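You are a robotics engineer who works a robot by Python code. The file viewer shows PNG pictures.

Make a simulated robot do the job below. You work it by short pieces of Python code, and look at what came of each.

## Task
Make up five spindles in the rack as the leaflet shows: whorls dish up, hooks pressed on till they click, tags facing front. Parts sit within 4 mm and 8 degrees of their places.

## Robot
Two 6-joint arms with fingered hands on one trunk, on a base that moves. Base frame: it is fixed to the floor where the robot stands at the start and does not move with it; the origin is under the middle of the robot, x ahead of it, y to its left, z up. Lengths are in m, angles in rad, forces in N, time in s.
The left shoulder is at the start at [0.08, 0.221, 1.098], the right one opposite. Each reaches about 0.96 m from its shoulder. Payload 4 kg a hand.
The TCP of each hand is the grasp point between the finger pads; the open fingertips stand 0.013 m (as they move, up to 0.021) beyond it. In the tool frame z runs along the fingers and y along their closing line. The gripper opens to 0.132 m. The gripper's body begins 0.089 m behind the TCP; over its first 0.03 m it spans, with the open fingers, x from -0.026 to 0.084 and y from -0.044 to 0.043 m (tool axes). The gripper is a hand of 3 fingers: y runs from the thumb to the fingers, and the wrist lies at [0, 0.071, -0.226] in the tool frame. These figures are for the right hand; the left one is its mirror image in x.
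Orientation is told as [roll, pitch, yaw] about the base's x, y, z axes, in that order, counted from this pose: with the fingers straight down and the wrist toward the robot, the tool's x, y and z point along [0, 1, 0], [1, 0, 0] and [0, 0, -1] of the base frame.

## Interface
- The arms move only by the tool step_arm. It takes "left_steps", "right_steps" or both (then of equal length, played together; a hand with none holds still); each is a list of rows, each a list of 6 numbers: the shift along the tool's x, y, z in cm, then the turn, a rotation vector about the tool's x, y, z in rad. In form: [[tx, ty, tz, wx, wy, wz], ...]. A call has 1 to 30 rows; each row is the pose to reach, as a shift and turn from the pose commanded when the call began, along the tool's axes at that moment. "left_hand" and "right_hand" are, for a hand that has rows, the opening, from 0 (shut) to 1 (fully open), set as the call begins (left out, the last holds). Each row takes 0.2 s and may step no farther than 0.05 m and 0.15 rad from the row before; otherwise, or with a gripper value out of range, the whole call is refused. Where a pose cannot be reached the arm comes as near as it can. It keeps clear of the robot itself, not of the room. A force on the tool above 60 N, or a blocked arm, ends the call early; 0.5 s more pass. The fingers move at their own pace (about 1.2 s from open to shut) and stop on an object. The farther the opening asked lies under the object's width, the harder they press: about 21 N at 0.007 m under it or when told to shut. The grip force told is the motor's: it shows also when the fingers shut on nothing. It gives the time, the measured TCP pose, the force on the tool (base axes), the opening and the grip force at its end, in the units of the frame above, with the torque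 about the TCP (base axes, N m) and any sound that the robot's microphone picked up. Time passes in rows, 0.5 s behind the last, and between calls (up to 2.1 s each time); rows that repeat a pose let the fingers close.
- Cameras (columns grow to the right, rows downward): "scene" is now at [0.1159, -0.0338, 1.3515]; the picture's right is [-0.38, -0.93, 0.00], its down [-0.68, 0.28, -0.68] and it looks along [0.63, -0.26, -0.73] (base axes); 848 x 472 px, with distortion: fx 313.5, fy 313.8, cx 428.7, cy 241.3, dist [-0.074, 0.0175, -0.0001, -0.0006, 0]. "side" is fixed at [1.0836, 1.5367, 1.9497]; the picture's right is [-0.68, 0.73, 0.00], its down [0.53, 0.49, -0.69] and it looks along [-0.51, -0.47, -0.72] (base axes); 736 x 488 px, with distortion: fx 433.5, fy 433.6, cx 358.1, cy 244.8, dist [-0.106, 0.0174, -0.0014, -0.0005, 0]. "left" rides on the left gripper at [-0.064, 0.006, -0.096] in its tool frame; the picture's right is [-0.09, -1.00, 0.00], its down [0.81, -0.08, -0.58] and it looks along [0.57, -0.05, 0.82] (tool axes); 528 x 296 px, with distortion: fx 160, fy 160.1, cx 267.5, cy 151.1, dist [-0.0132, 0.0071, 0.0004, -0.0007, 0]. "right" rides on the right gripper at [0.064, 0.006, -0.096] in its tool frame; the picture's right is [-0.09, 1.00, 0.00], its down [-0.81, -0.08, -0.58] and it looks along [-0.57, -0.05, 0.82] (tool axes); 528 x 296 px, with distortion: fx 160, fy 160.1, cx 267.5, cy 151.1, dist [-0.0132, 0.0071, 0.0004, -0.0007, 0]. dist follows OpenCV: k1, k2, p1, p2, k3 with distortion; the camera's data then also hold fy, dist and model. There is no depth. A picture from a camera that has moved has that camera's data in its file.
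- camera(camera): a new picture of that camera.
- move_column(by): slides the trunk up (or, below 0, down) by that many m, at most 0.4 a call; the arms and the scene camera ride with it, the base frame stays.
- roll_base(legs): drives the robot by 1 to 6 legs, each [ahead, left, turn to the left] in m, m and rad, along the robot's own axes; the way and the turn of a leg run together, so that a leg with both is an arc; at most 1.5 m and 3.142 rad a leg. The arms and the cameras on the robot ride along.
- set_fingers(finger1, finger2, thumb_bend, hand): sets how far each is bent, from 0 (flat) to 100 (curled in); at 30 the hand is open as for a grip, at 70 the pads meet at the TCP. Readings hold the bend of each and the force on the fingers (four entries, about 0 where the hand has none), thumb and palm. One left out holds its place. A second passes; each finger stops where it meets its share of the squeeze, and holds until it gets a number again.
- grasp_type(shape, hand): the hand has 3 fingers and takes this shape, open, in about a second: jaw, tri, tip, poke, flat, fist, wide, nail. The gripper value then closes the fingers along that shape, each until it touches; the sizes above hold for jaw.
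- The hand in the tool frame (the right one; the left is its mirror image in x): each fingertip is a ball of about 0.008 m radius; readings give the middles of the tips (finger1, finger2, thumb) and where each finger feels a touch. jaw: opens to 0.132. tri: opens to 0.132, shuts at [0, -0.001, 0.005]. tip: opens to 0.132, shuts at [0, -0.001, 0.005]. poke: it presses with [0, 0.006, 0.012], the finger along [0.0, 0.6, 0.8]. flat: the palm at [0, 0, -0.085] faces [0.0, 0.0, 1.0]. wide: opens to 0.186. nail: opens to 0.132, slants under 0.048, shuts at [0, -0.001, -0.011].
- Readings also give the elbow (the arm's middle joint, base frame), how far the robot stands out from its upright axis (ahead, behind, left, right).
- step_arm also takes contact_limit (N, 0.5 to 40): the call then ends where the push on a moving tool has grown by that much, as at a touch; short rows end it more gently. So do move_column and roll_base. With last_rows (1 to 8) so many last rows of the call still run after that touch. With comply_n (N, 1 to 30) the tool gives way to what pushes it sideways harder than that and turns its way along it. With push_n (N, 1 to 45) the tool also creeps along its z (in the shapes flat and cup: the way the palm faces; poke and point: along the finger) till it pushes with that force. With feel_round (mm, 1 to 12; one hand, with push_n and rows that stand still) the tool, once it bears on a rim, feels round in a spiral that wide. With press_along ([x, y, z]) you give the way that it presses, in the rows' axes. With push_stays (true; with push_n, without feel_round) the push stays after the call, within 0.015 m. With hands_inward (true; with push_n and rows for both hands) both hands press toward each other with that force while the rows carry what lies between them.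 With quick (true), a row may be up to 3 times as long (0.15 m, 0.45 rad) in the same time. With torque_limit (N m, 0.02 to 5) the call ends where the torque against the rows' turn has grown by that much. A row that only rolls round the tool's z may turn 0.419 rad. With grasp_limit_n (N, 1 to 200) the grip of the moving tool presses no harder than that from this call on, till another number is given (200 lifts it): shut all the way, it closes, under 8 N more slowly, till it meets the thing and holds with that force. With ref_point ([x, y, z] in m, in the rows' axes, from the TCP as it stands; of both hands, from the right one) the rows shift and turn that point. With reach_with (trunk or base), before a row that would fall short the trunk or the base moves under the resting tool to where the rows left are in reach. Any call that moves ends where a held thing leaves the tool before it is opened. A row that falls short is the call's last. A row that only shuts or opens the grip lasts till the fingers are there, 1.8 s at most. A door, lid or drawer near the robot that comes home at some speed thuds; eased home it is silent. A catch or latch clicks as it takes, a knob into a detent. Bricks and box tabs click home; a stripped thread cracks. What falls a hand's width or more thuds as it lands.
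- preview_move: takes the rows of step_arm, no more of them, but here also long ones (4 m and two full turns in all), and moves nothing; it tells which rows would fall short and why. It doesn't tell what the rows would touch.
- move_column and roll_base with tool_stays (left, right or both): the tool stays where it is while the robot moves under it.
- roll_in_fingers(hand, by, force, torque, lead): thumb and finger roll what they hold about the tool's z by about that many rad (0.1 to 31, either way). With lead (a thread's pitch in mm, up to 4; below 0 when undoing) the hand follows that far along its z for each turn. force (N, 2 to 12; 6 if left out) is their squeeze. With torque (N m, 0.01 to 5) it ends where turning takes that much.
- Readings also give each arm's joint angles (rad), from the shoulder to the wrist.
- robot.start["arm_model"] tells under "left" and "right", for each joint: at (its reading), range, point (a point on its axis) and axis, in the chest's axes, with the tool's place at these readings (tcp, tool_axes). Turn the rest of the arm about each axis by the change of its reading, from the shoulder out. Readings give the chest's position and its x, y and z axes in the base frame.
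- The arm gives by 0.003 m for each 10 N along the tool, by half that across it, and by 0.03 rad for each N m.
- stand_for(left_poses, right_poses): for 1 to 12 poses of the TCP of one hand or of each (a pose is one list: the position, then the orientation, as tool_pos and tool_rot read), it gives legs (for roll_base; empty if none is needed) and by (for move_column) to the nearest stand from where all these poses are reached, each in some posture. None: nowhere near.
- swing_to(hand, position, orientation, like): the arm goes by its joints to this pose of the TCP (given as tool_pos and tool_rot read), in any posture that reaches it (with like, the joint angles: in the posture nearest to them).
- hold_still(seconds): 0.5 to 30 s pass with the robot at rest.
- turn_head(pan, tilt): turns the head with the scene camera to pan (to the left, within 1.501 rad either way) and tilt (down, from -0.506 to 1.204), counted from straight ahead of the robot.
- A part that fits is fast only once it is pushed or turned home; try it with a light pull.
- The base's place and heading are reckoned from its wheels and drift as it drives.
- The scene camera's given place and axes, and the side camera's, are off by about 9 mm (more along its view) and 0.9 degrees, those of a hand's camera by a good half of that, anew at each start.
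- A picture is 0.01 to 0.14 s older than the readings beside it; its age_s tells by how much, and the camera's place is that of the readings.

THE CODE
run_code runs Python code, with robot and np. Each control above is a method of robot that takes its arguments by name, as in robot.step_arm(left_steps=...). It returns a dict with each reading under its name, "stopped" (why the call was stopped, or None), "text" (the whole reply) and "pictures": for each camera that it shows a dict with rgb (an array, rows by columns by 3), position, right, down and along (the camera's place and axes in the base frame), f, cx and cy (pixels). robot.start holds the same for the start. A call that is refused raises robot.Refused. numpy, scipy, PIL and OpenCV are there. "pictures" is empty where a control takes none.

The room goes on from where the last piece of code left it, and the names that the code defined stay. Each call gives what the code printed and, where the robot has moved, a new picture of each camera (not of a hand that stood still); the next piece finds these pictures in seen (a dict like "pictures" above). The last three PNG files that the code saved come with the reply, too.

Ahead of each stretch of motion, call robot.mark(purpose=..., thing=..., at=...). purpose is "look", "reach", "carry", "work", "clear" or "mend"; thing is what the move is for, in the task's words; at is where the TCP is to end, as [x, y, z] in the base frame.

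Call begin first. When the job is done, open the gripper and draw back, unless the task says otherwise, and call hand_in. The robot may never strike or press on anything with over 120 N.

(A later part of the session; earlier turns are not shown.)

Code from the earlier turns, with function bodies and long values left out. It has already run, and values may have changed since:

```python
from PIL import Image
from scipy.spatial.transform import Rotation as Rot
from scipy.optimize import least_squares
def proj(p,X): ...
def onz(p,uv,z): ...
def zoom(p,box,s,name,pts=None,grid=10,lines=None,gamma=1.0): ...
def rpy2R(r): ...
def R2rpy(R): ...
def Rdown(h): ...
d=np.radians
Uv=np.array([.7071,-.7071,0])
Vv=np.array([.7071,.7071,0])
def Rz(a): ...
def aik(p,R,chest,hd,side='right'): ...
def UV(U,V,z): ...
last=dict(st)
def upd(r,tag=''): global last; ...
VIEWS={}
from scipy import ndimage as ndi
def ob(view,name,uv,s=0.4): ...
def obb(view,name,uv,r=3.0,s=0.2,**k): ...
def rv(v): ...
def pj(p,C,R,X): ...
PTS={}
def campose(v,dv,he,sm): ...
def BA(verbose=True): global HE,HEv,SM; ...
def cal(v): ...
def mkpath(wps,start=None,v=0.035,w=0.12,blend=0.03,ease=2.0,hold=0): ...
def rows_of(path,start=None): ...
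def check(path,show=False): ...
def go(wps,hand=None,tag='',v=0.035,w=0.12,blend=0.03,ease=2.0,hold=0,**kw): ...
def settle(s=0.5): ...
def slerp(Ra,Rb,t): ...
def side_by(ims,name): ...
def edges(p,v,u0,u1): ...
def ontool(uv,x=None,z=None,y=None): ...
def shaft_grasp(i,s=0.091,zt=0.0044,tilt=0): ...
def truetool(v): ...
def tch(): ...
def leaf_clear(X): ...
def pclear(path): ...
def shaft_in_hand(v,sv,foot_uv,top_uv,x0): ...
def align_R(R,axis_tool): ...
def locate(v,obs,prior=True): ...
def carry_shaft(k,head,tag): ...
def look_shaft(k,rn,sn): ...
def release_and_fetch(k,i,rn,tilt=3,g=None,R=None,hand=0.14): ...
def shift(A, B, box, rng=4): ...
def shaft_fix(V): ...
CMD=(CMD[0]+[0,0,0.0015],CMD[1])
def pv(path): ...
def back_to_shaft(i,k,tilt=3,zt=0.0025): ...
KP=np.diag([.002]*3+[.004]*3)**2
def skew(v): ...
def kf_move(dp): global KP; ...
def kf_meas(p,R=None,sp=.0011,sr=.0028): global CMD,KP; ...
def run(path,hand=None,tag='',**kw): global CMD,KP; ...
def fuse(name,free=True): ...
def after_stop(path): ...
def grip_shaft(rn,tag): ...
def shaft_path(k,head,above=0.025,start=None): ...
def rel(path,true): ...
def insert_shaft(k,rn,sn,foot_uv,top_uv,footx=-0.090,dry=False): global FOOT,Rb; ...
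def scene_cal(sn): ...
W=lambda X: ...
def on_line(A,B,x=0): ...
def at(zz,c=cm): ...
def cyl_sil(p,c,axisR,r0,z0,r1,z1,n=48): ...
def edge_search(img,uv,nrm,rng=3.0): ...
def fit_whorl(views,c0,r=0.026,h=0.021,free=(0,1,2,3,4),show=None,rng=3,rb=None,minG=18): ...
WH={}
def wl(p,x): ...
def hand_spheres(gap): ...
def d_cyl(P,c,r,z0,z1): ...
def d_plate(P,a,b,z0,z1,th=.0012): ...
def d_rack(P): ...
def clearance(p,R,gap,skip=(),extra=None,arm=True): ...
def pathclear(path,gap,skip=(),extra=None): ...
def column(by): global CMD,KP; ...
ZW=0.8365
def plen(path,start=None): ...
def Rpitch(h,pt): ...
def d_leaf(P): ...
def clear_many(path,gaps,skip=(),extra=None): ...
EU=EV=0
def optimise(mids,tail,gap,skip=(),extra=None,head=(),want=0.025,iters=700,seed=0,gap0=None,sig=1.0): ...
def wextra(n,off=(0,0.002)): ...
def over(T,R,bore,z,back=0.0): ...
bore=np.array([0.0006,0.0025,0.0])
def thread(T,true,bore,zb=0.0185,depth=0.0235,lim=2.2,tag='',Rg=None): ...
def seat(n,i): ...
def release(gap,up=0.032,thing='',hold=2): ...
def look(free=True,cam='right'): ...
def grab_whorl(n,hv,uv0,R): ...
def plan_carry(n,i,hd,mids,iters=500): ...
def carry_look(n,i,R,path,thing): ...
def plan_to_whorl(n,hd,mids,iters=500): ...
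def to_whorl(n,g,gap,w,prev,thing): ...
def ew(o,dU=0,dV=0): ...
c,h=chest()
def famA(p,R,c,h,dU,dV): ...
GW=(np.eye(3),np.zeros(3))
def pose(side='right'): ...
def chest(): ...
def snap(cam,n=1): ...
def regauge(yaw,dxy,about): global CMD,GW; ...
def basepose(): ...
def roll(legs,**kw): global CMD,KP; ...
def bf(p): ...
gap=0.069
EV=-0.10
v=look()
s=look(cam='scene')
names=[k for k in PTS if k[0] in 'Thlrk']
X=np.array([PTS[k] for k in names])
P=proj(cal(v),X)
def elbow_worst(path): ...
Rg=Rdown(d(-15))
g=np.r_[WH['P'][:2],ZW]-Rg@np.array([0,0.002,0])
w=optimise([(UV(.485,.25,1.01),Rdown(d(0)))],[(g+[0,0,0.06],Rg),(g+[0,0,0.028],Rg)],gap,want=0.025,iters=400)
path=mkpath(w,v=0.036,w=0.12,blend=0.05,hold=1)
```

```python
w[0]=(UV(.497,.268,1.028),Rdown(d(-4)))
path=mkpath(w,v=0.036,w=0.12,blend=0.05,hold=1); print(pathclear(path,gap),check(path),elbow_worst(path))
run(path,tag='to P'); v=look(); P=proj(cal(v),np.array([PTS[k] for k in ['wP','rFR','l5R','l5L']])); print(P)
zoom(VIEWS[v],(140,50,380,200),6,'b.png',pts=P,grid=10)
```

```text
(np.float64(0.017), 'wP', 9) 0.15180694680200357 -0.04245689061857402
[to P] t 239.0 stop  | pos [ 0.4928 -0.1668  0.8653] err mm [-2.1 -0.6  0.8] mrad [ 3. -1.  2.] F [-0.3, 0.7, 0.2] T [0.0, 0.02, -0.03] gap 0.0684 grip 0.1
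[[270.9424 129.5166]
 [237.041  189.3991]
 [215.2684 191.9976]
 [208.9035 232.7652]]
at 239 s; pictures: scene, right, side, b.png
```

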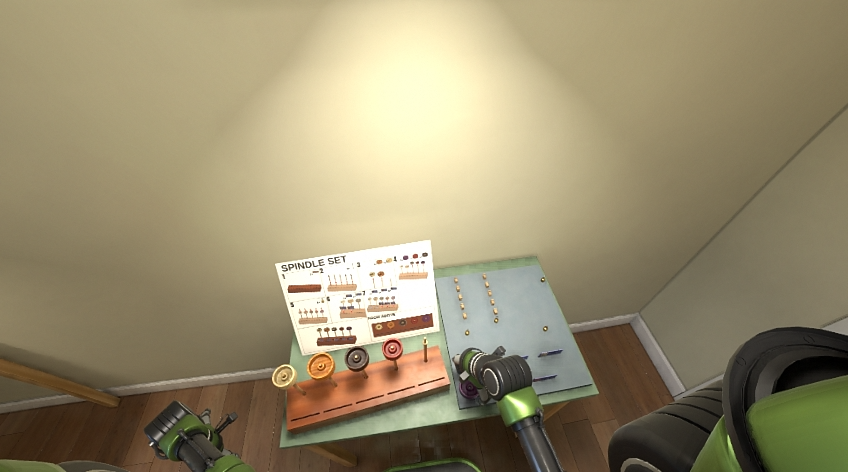

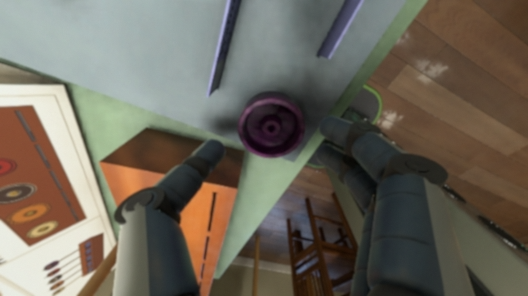

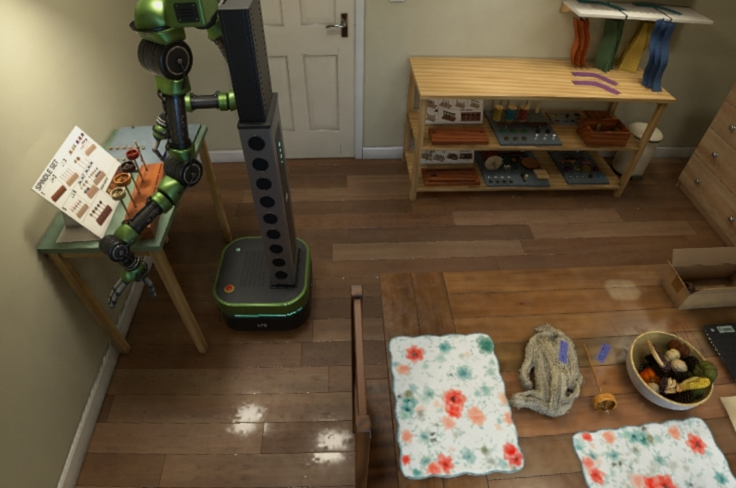

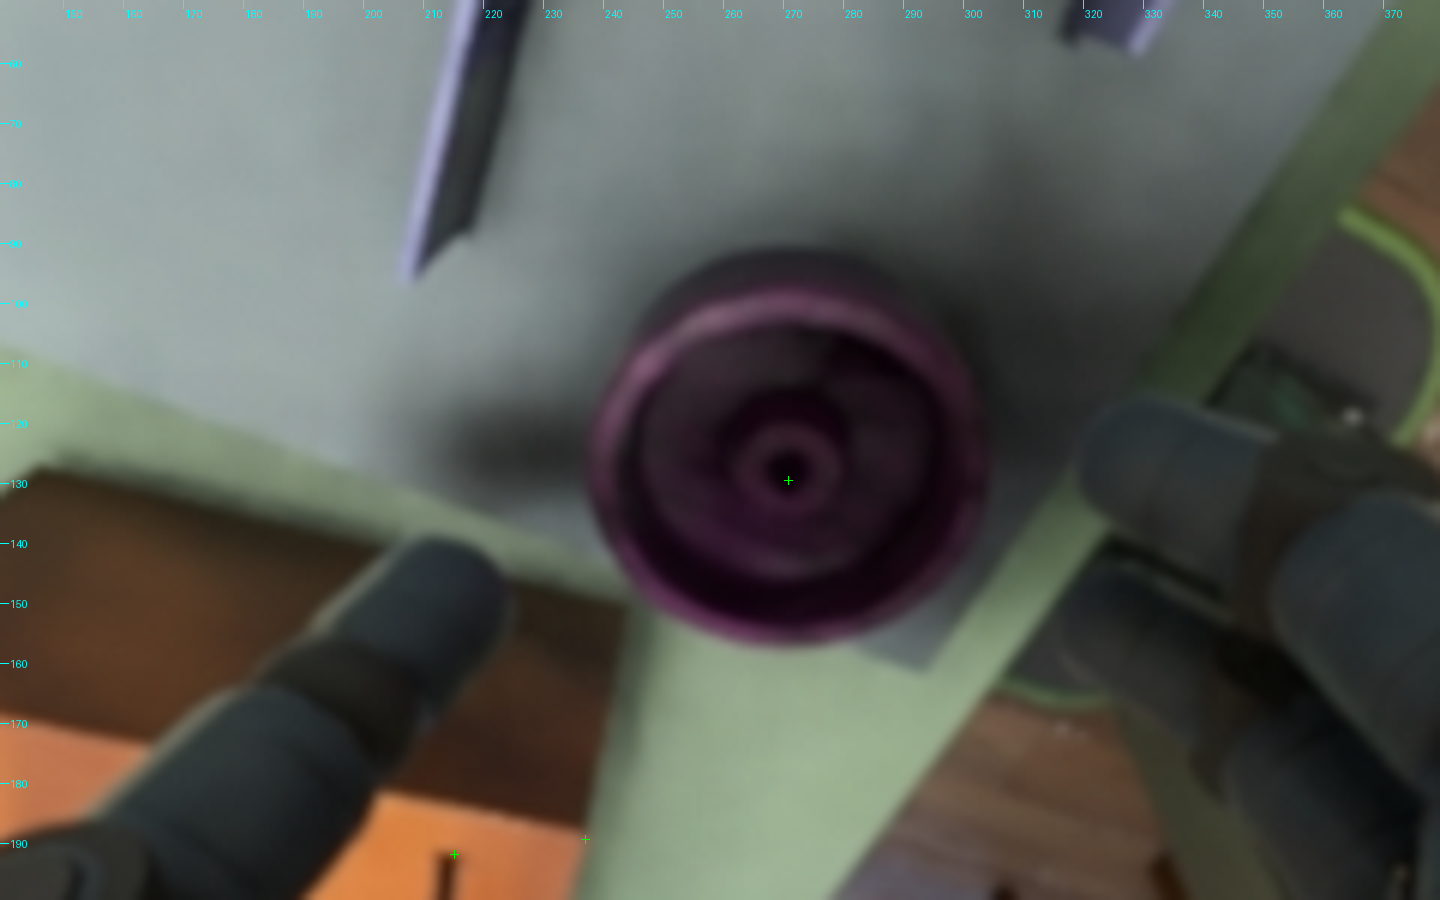

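```python
v=grab_whorl('P',v,(270.7,128),Rg)
R5_,path=plan_carry('P',5,15,[(UV(.47,.24,.96),Rdown(d(-5))),(UV(.485,.28,1.045),Rdown(d(8)))])
print(clearance(over(PTS['T5'],R5_,bore,1.003),R5_,0.066,skip=('S5',)))
print([ (round(c[0],3),c[1]) for c in [clearance(*a,0.05,extra=wextra('P')) for a in path]])
```

```text
bore [270.7929 128.1208] [ 0.4926 -0.1669  0.8335] [ 0.493  -0.1656]
[down P] t 240.1 stop  | pos [ 0.493  -0.1687  0.8371] err mm [-1.5 -1.3  0.6] mrad [ 3. -1.  2.] F [-0.2, 0.0, -0.4] T [-0.01, -0.03, 0.01] gap 0.0684 grip 0.0
[close P] t 242.6 stop  | pos [ 0.493  -0.1687  0.837 ] err mm [-1.2 -1.1  0.4] mrad [ 3. -1.  2.] F [-0.4, -0.3, -0.5] T [0.01, -0.02, 0.05] gap 0.0507 grip 9.9
touch [[0.0093, 0.0281, 0.0051], [-0.0103, 0.0295, 0.0046], [0.0002, -0.027, 0.004]] tips [[0.0115, 0.0329, 0.0046], [-0.012, 0.0345, 0.0061], [0.0001, -0.0327, 0.0045]] ff [5.1, 5.2, 0.0, 0.0, 10.1, 0.0] gap 0.0507 grip 9.9
R56 [272.7106 149.2374] [-0.0019  0.0021  0.003 ]
cost 0.352 len 0.352
[0.468 0.231 0.877] [ -0.  -0. 165.]
[0.462 0.258 0.939] [  0.7  -0.7 173.9]
[0.475 0.314 1.023] [   0.3    0.  -179. ]
[0.516 0.359 1.041] [   0.    0. -165.]
11 0.16064971236080927 (np.float64(0.0113), 'S5', 6) -0.0434232509410353 every row is in reach
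(np.float64(0.0209505901651004), 'wR')
[(np.float64(0.024), 'tW'), (np.float64(0.024), 'rack'), (np.float64(0.032), 'rack'), (np.float64(0.04), 'S5'), (np.float64(0.025), 'S5'), (np.float64(0.025), 'S5'), (np.float64(0.025), 'S5'), (np.float64(0.014), 'S5'), (np.float64(0.011), 'S5'), (np.float64(0.012), 'S5'), (np.float64(0.012), 'S5')]
at 243 s; pictures: scene, right, side, a.png
```

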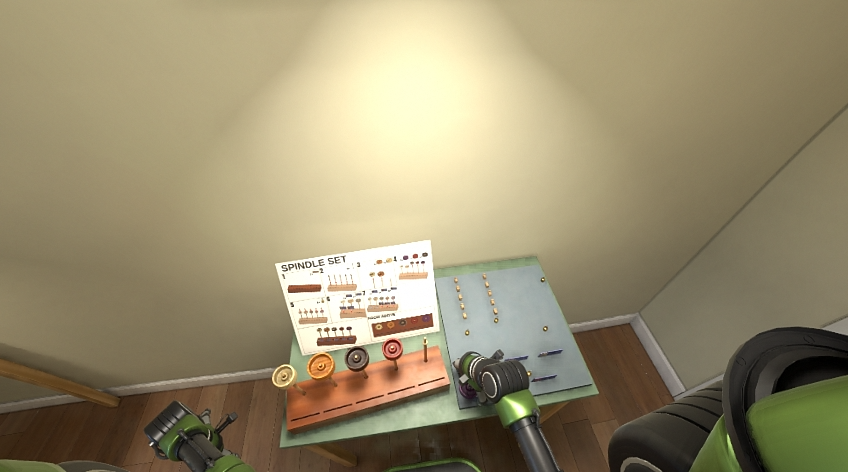

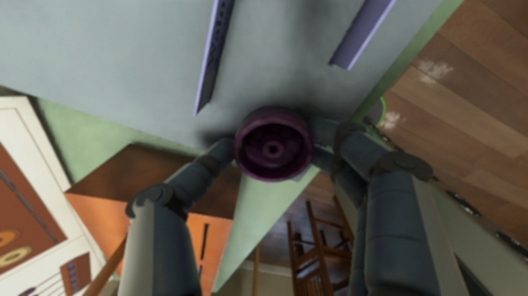

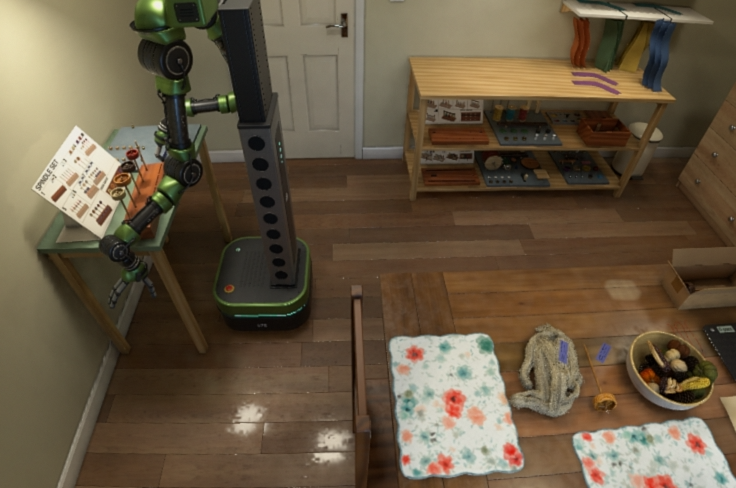

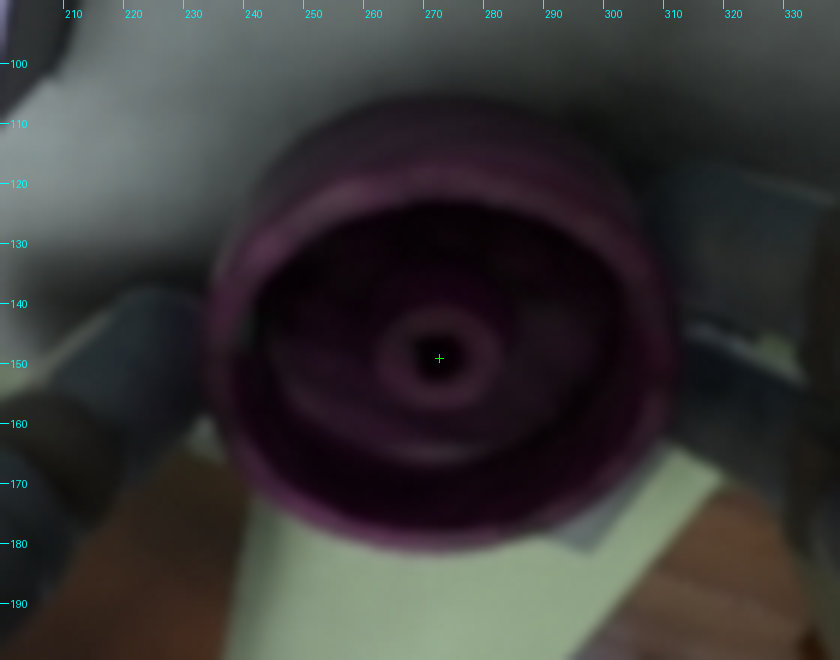

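```python
bore=np.array([-0.0015,0.002,0])
A=over(PTS['T5'],R5_,bore,1.042,WH['P'][2]+0.0045)
w=[(CMD[0]+[0,0,.06],CMD[1]),(UV(.465,.262,0.99),Rdown(d(-2))),(UV(.48,.315,1.048),Rdown(d(8))),(A,R5_)]
path=mkpath(w,v=0.038,w=0.12,blend=0.05,hold=1); print([ (round(float(c[0]),3),c[1]) for c in [clearance(*a,0.05,extra=wextra('P')) for a in path]],check(path),elbow_worst(path),pv(path))
assert check(path)>0.05
v=carry_look('P',5,R5_,path,'purple whorl')
```

```text
[(0.024, 'tW'), (0.026, 'rack'), (0.039, 'rack'), (0.05, 'S5'), (0.04, 'S5'), (0.039, 'S5'), (0.037, 'S5'), (0.027, 'S5'), (0.015, 'S5'), (0.013, 'S5'), (0.013, 'S5')] 0.11313184456710523 -0.04342520179078457 every row is in reach
[carry P] t 245.3 stop  | pos [ 0.6181 -0.1153  1.0422] err mm [-0.7 -1.5  0.2] mrad [-2. -1.  3.] F [0.3, -0.2, -0.2] T [-0.01, 0.0, -0.02] gap 0.0507 grip 10.4
touch [[0.0096, 0.0276, 0.0053], [-0.0091, 0.0277, 0.005], [0.0, -0.027, 0.0042]] tips [[0.0115, 0.0329, 0.0046], [-0.012, 0.0345, 0.0061], [0.0001, -0.0327, 0.0045]] ff [4.9, 5.1, 0.0, 0.1, 10.1, 0.0] gap 0.0507 grip 10.4
R57 {'h4': [233.5, 103.9], 'h5': [267.6, 67.6], 'rBR': [275.8, 22.1], 'rFR': [320.6, 83.9], 'l4R': [271.5, 113.1], 'l5L': [275.3, 109.8], 'l5R': [309.5, 79.2], 'T5': [268.4, 92.7]}
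bore [272.634  149.1553] [-0.0018  0.002   0.003 ]
at 245 s; pictures: scene, right, side, a.png, b.png
```

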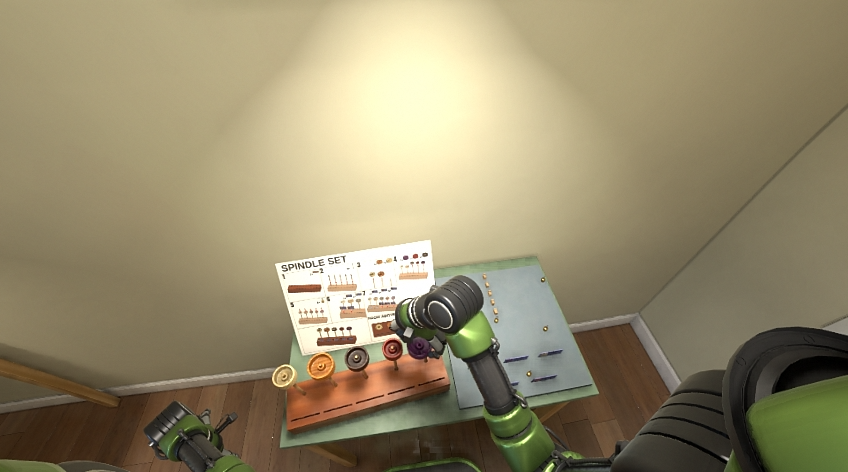

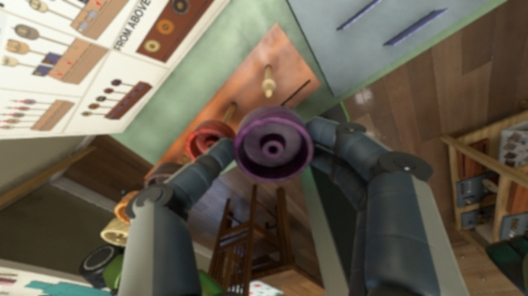

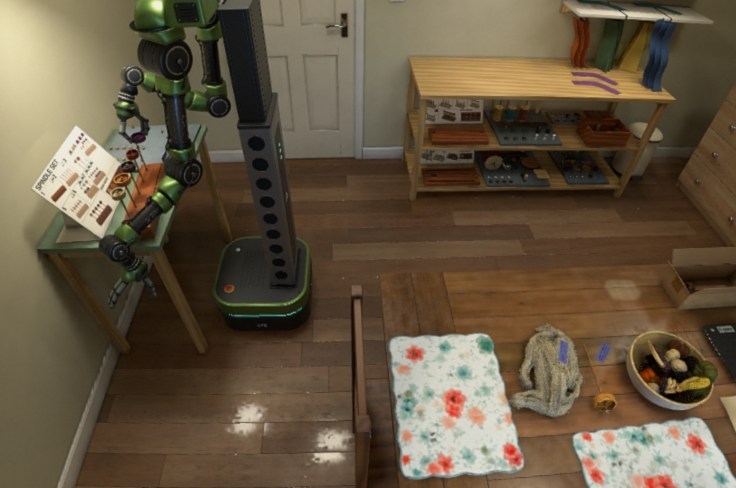

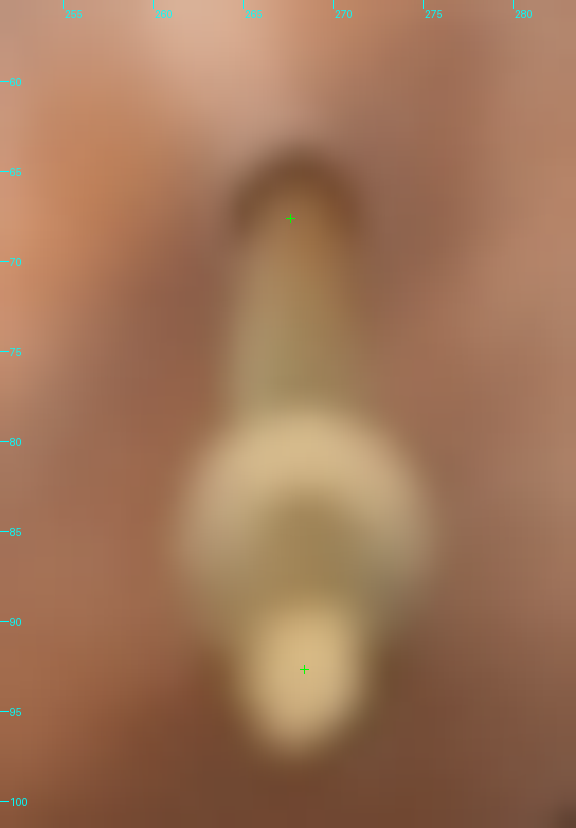

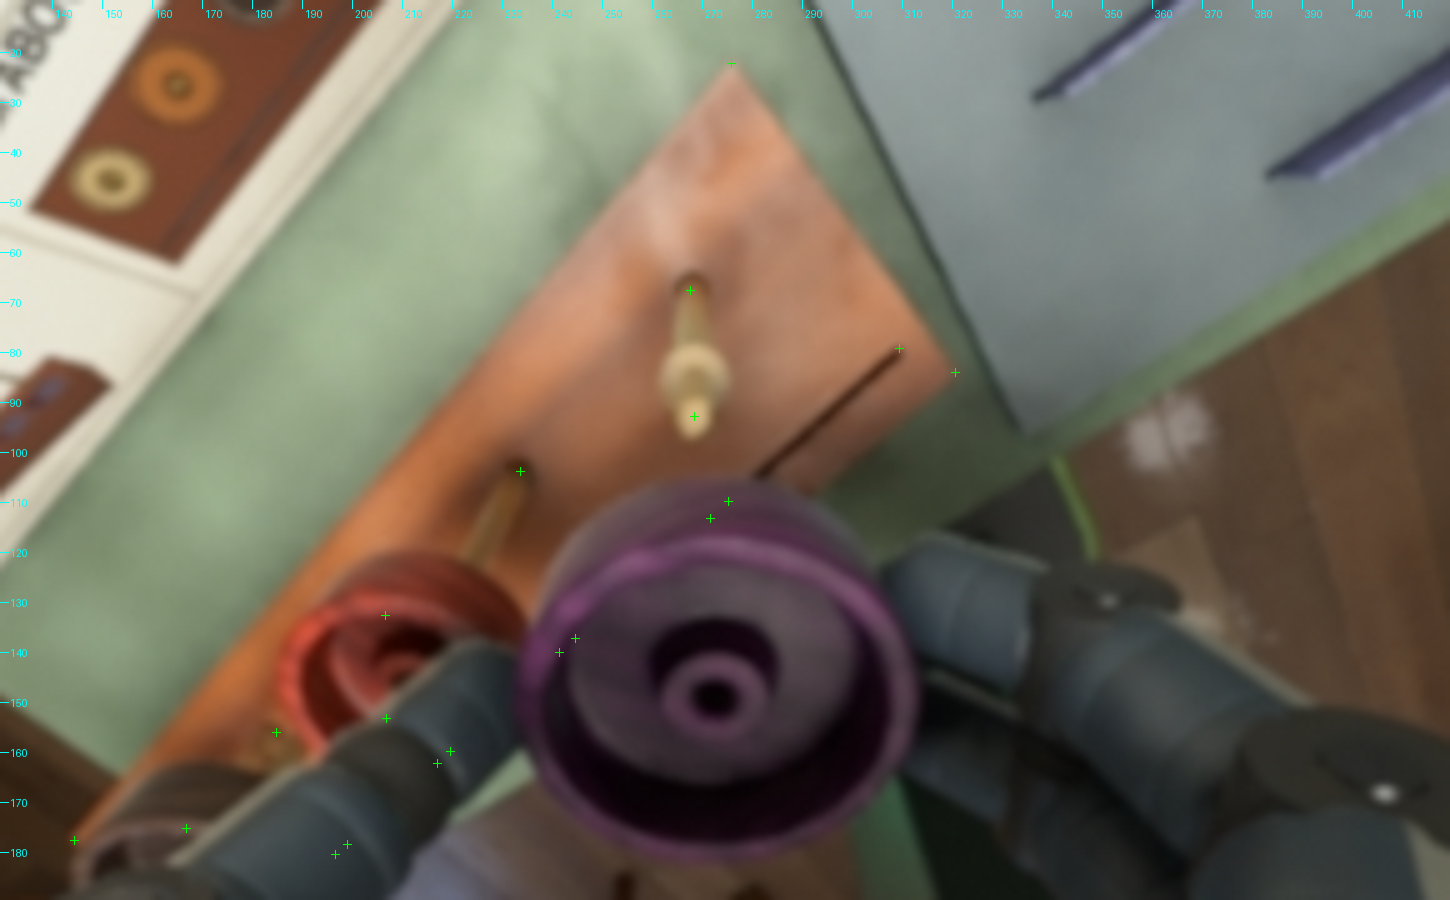

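```python
locate(v,{'T5':((268.3,93.1),0.5),'h5':((267.8,67.5),0.6),'h4':((233.3,104.2),0.8),'l5R':((309.8,79.5),0.7),'rFR':((320.5,84.2),0.9),'rBR':((276.0,22.0),0.9)})
t,R=truetool(v); T=onz(cal(v),(268.3,93.1),1.009); print(T,PTS['T5'],'tip in tool',R.T@(T-t))
r=thread(T,(t,R),np.array([-0.0016,0.002,0]),tag='P')
v=look(False); zoom(VIEWS[v],(200,90,340,200),6,'a.png',grid=10,gamma=.7)
```

```text
res [[0.1, -0.1], [-0.2, 0.3], [0.2, -0.2], [-0.3, -0.1], [0.2, -0.1], [-0.2, 0.2]] true-cmd mm [-0.  -0.1 -0.5] mrad [ 0.2 -0.3  0.1]
[ 0.6249 -0.144   1.009 ] [ 0.6248 -0.144   1.009 ] tip in tool [0.0306 0.0018 0.0326]
[P over] t 246.5 stop  | pos [ 0.6263 -0.1457  1.0319] err mm [-1.  -0.8  0.9] mrad [ 3. -4.  1.] F [-0.4, -0.5, 0.5] T [-0.01, -0.02, -0.02] gap 0.0507 grip 10.0
[P down] t 249.6 stop stopped in row 12 (right hand): the force on the tool change | pos [ 0.6268 -0.1457  1.0021] err mm [-0.3 -0.7  1.4] mrad [-0. -2.  1.] F [0.5, -0.7, 0.0] T [0.0, -0.04, -0.01] gap 0.0507 grip 10.5
  went 26.1 mm past the tip
touch [[0.0094, 0.0281, 0.0047], [-0.0095, 0.0288, 0.005], [0.0003, -0.0271, 0.003]] tips [[0.0115, 0.0329, 0.0046], [-0.012, 0.0345, 0.0061], [0.0001, -0.0327, 0.0045]] ff [5.1, 5.5, 0.0, 0.0, 10.5, 0.0] gap 0.0507 grip 10.5
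at 250 s; pictures: scene, right, side, a.png
```

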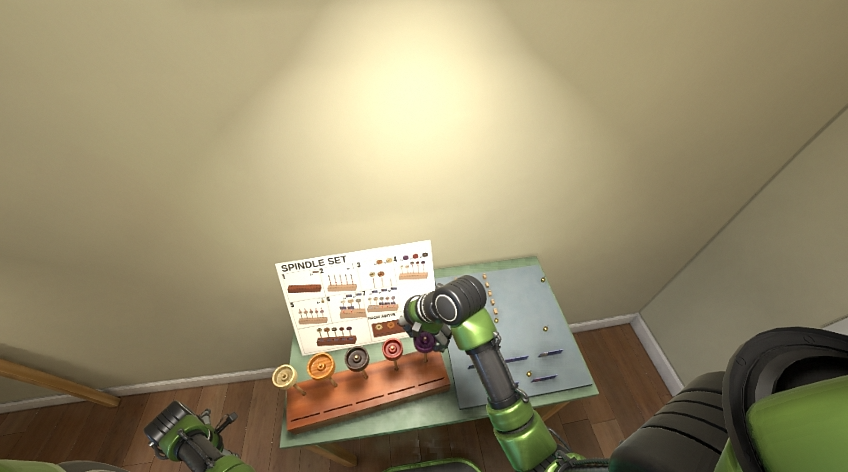

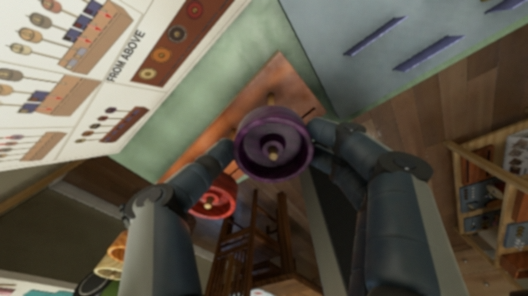

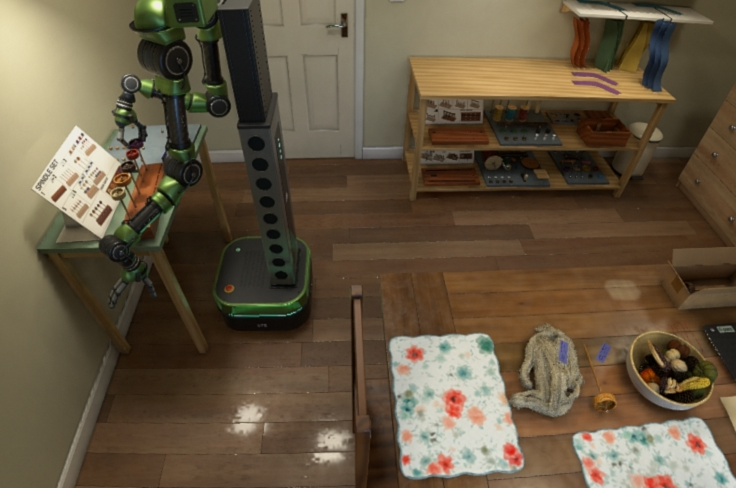

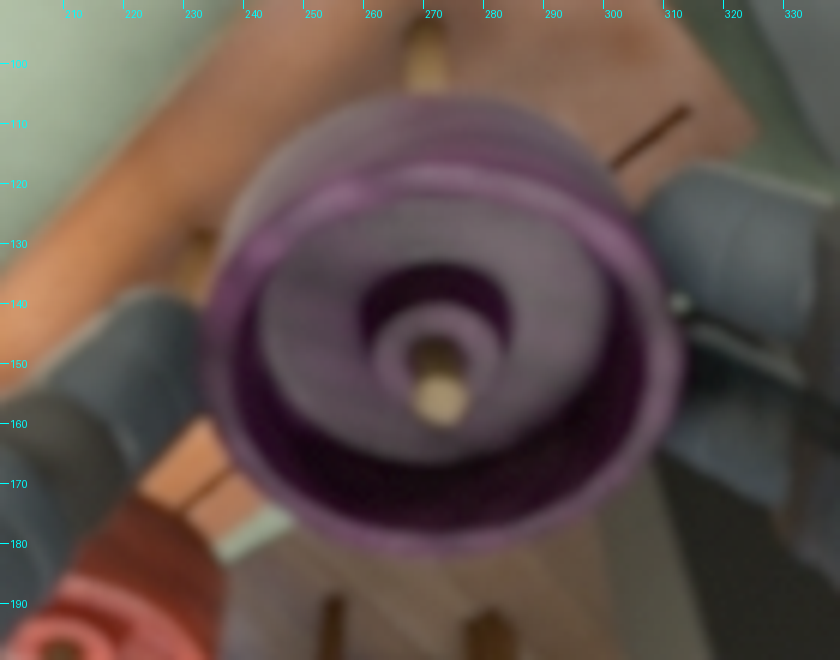

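```python
seat('P',5)
from scipy.spatial import ConvexHull
def cap_pts(c,r,z0,h1,h2,r2=0.001,R=None):
    a=np.linspace(0,2*np.pi,48,endpoint=False); ring=np.c_[np.cos(a),np.sin(a),0*a]
    L=np.r_[ring*r,ring*r+[0,0,h1],ring*r2+[0,0,h2]]
    if R is not None: L=L@R.T
    return L+[c[0],c[1],z0]
def softmask(uv,box,sig):
    H=ConvexHull(uv); vv,uu=np.mgrid[box[1]:box[3],box[0]:box[2]]
    dist=(np.stack([uu,vv],-1)@H.equations[:,:2].T+H.equations[:,2]).max(-1)
    from scipy.special import erf
    return 0.5*(1-erf(dist/(sig*2**.5))),uv[np.r_[H.vertices,H.vertices[0]]]
def yellow(p,box):
    a=p['rgb'][box[1]:box[3],box[0]:box[2]].astype(float); return (a[...,0]-a[...,2])/(a.sum(2)/3+15)
ims=[];ims2=[]
for v,k in [('R44','k4'),('R44','k2'),('R34','k2'),('R44','k1'),('R43','k2'),('R43','k4'),('R44','k3'),('R39','k2')]:
    p=cal(v); c=proj(p,PTS[k]).astype(int); box=(c[0]-20,c[1]-20,c[0]+20,c[1]+20)
    Y=yellow(p,box); im=np.clip((Y+.2)/1.2,0,1)
    ims2.append(Image.fromarray((255*im).astype(np.uint8)).resize((400,400),Image.BICUBIC).convert('RGB'))
    uv=proj(p,cap_pts(PTS[k],.0065,.818,.011,.013)); m,L=softmask(uv,box,1.)
    ims.append(zoom(VIEWS[v],box,10,None,grid=10,lines=[L],gamma=.8))
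side_by(ims[:4],'a.png'); side_by(ims[4:],'b.png'); side_by(ims2[:4],'c.png')
```

```text
at 250 s; pictures: a.png, b.png, c.png
```

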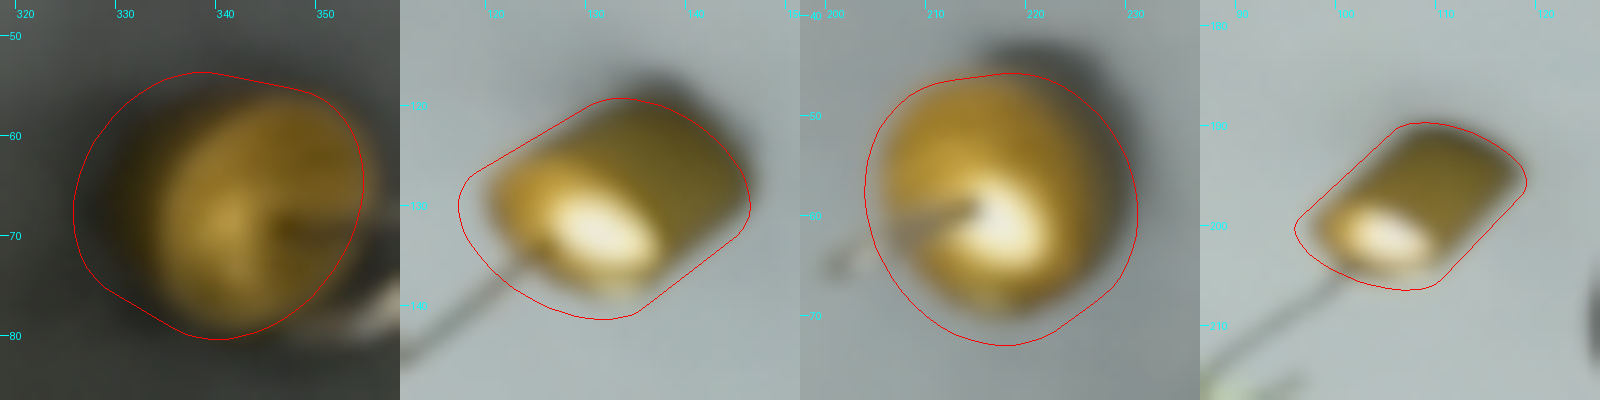

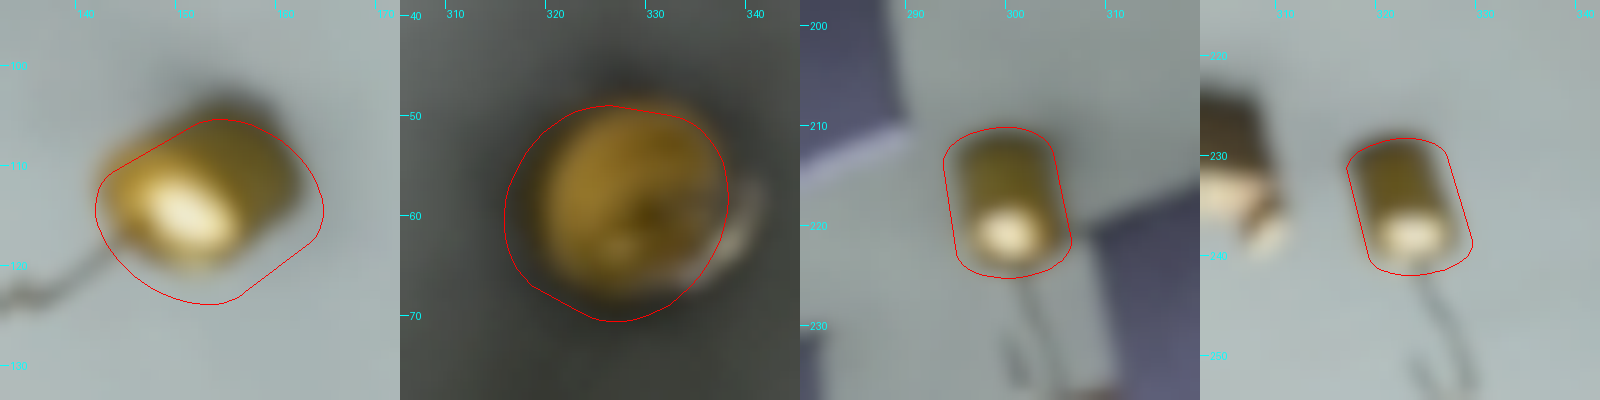

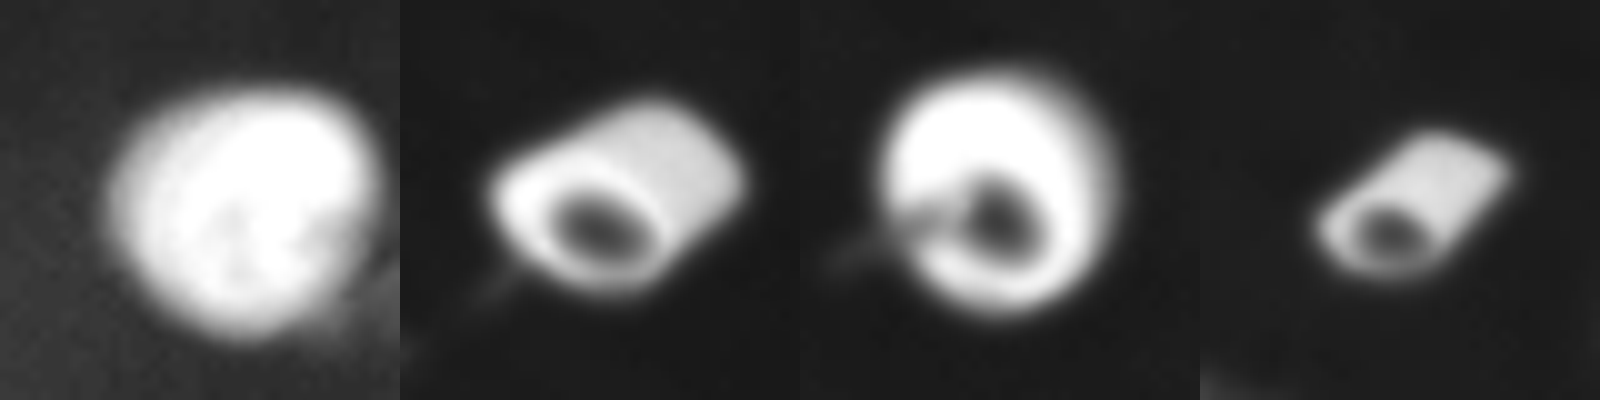

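```python
def cap_edges(p,uv,rng=3.0,n=40):
    H=ConvexHull(uv); L=uv[np.r_[H.vertices,H.vertices[0]]]; s=np.r_[0,np.cumsum(np.linalg.norm(np.diff(L,axis=0),axis=1))]
    t=np.linspace(0,s[-1],n,endpoint=False); Q=np.c_[np.interp(t,s,L[:,0]),np.interp(t,s,L[:,1])]
    Tn=np.roll(Q,-1,0)-np.roll(Q,1,0); N=np.c_[Tn[:,1],-Tn[:,0]]; N/=np.linalg.norm(N,axis=1)[:,None]; N*=np.sign(((Q-Q.mean(0))*N).sum(1))[:,None]
    a=p['rgb'].astype(float); C=(a[...,0]+a[...,1])/2-a[...,2]; ds=np.arange(-rng,rng+.01,.1); out=[]
    for q,nn in zip(Q,N):
        X=q+ds[:,None]*nn; g=ndi.map_coordinates(C,[X[:,1],X[:,0]],order=3); dg=-np.gradient(ndi.gaussian_filter1d(g,4)); i=np.argmax(dg)
        if 3<i<len(ds)-4 and dg[i]>0.4: out.append(X[i])
    return np.array(out)
def hull_dist(uv,E):
    H=ConvexHull(uv); return (E@H.equations[:,:2].T+H.equations[:,2]).max(-1)
def fit_cap(v,c,r=.0056,h1=.0112,h2=.014,free=False,z0=.818):
    p=cal(v); x=np.r_[c[:2],r,h1]
    for it in range(3):
        E=cap_edges(p,proj(p,cap_pts(x[:2],x[2],z0,x[3],x[3]+h2-h1)),rng=3.5 if it==0 else 2.2)
        f=lambda y:np.r_[hull_dist(proj(p,cap_pts(y[:2],y[2],z0,y[3],y[3]+h2-h1)),E)/.3,(y[2]-r)/(.01 if free else .0001),(y[3]-h1)/(.01 if free else .0002)]
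        s=least_squares(f,x,x_scale=.001,loss='soft_l1',diff_step=None); x=s.x
    return x,np.sqrt((hull_dist(proj(p,cap_pts(x[:2],x[2],z0,x[3],x[3]+h2-h1)),E)**2).mean()),E
ims=[]
for v,k in [('R44','k2'),('R34','k2'),('R44','k1'),('R43','k2'),('R44','k3'),('R39','k2'),('R44','k4'),('R43','k1'),('R33','k2'),('R48','k4'),('R39','k1')]:
    x,rms,E=fit_cap(v,PTS[k],free=True); print(v,k,np.round(1000*(x[:2]-PTS[k][:2]),1),np.round(1000*x[2:],2),round(rms,2),len(E))
    p=cal(v); c=proj(p,PTS[k]).astype(int); box=(c[0]-20,c[1]-20,c[0]+20,c[1]+20)
    ims.append(zoom(VIEWS[v],box,10,None,grid=10,pts=E,lines=[softmask(proj(p,cap_pts(x[:2],x[2],.818,x[3],x[3]+.0028)),box,1)[1],proj(p,np.array([[*x[:2],.818+.011],[*x[:2],.818+.014]]))],gamma=.8))
side_by(ims[:4],'a.png')
```

```text
R44 k2 [-1.2 -1.2] [ 5.25 10.49] 0.22 40
R34 k2 [ 2.4 -0. ] [6.06 1.77] 0.2 40
R44 k1 [0.2 0.4] [5.18 9.97] 0.2 40
R43 k2 [ 0.6 -1.9] [ 5.12 10.41] 0.22 40
R44 k3 [-0.7  1.2] [5.05 9.58] 0.22 40
R39 k2 [0.6 0.2] [4.97 9.91] 0.24 40
R44 k4 [-4.3  0.2] [6.1  4.37] 0.29 40
R43 k1 [ 1.9 -0.5] [5.08 9.84] 0.21 40
R33 k2 [ 0.9 -0.7] [5.68 3.56] 0.17 40
R48 k4 [0.1 1. ] [ 4.95 10.65] 0.21 40
R39 k1 [0.9 0.7] [4.66 9.27] 0.24 40
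at 250 s; pictures: a.png
```

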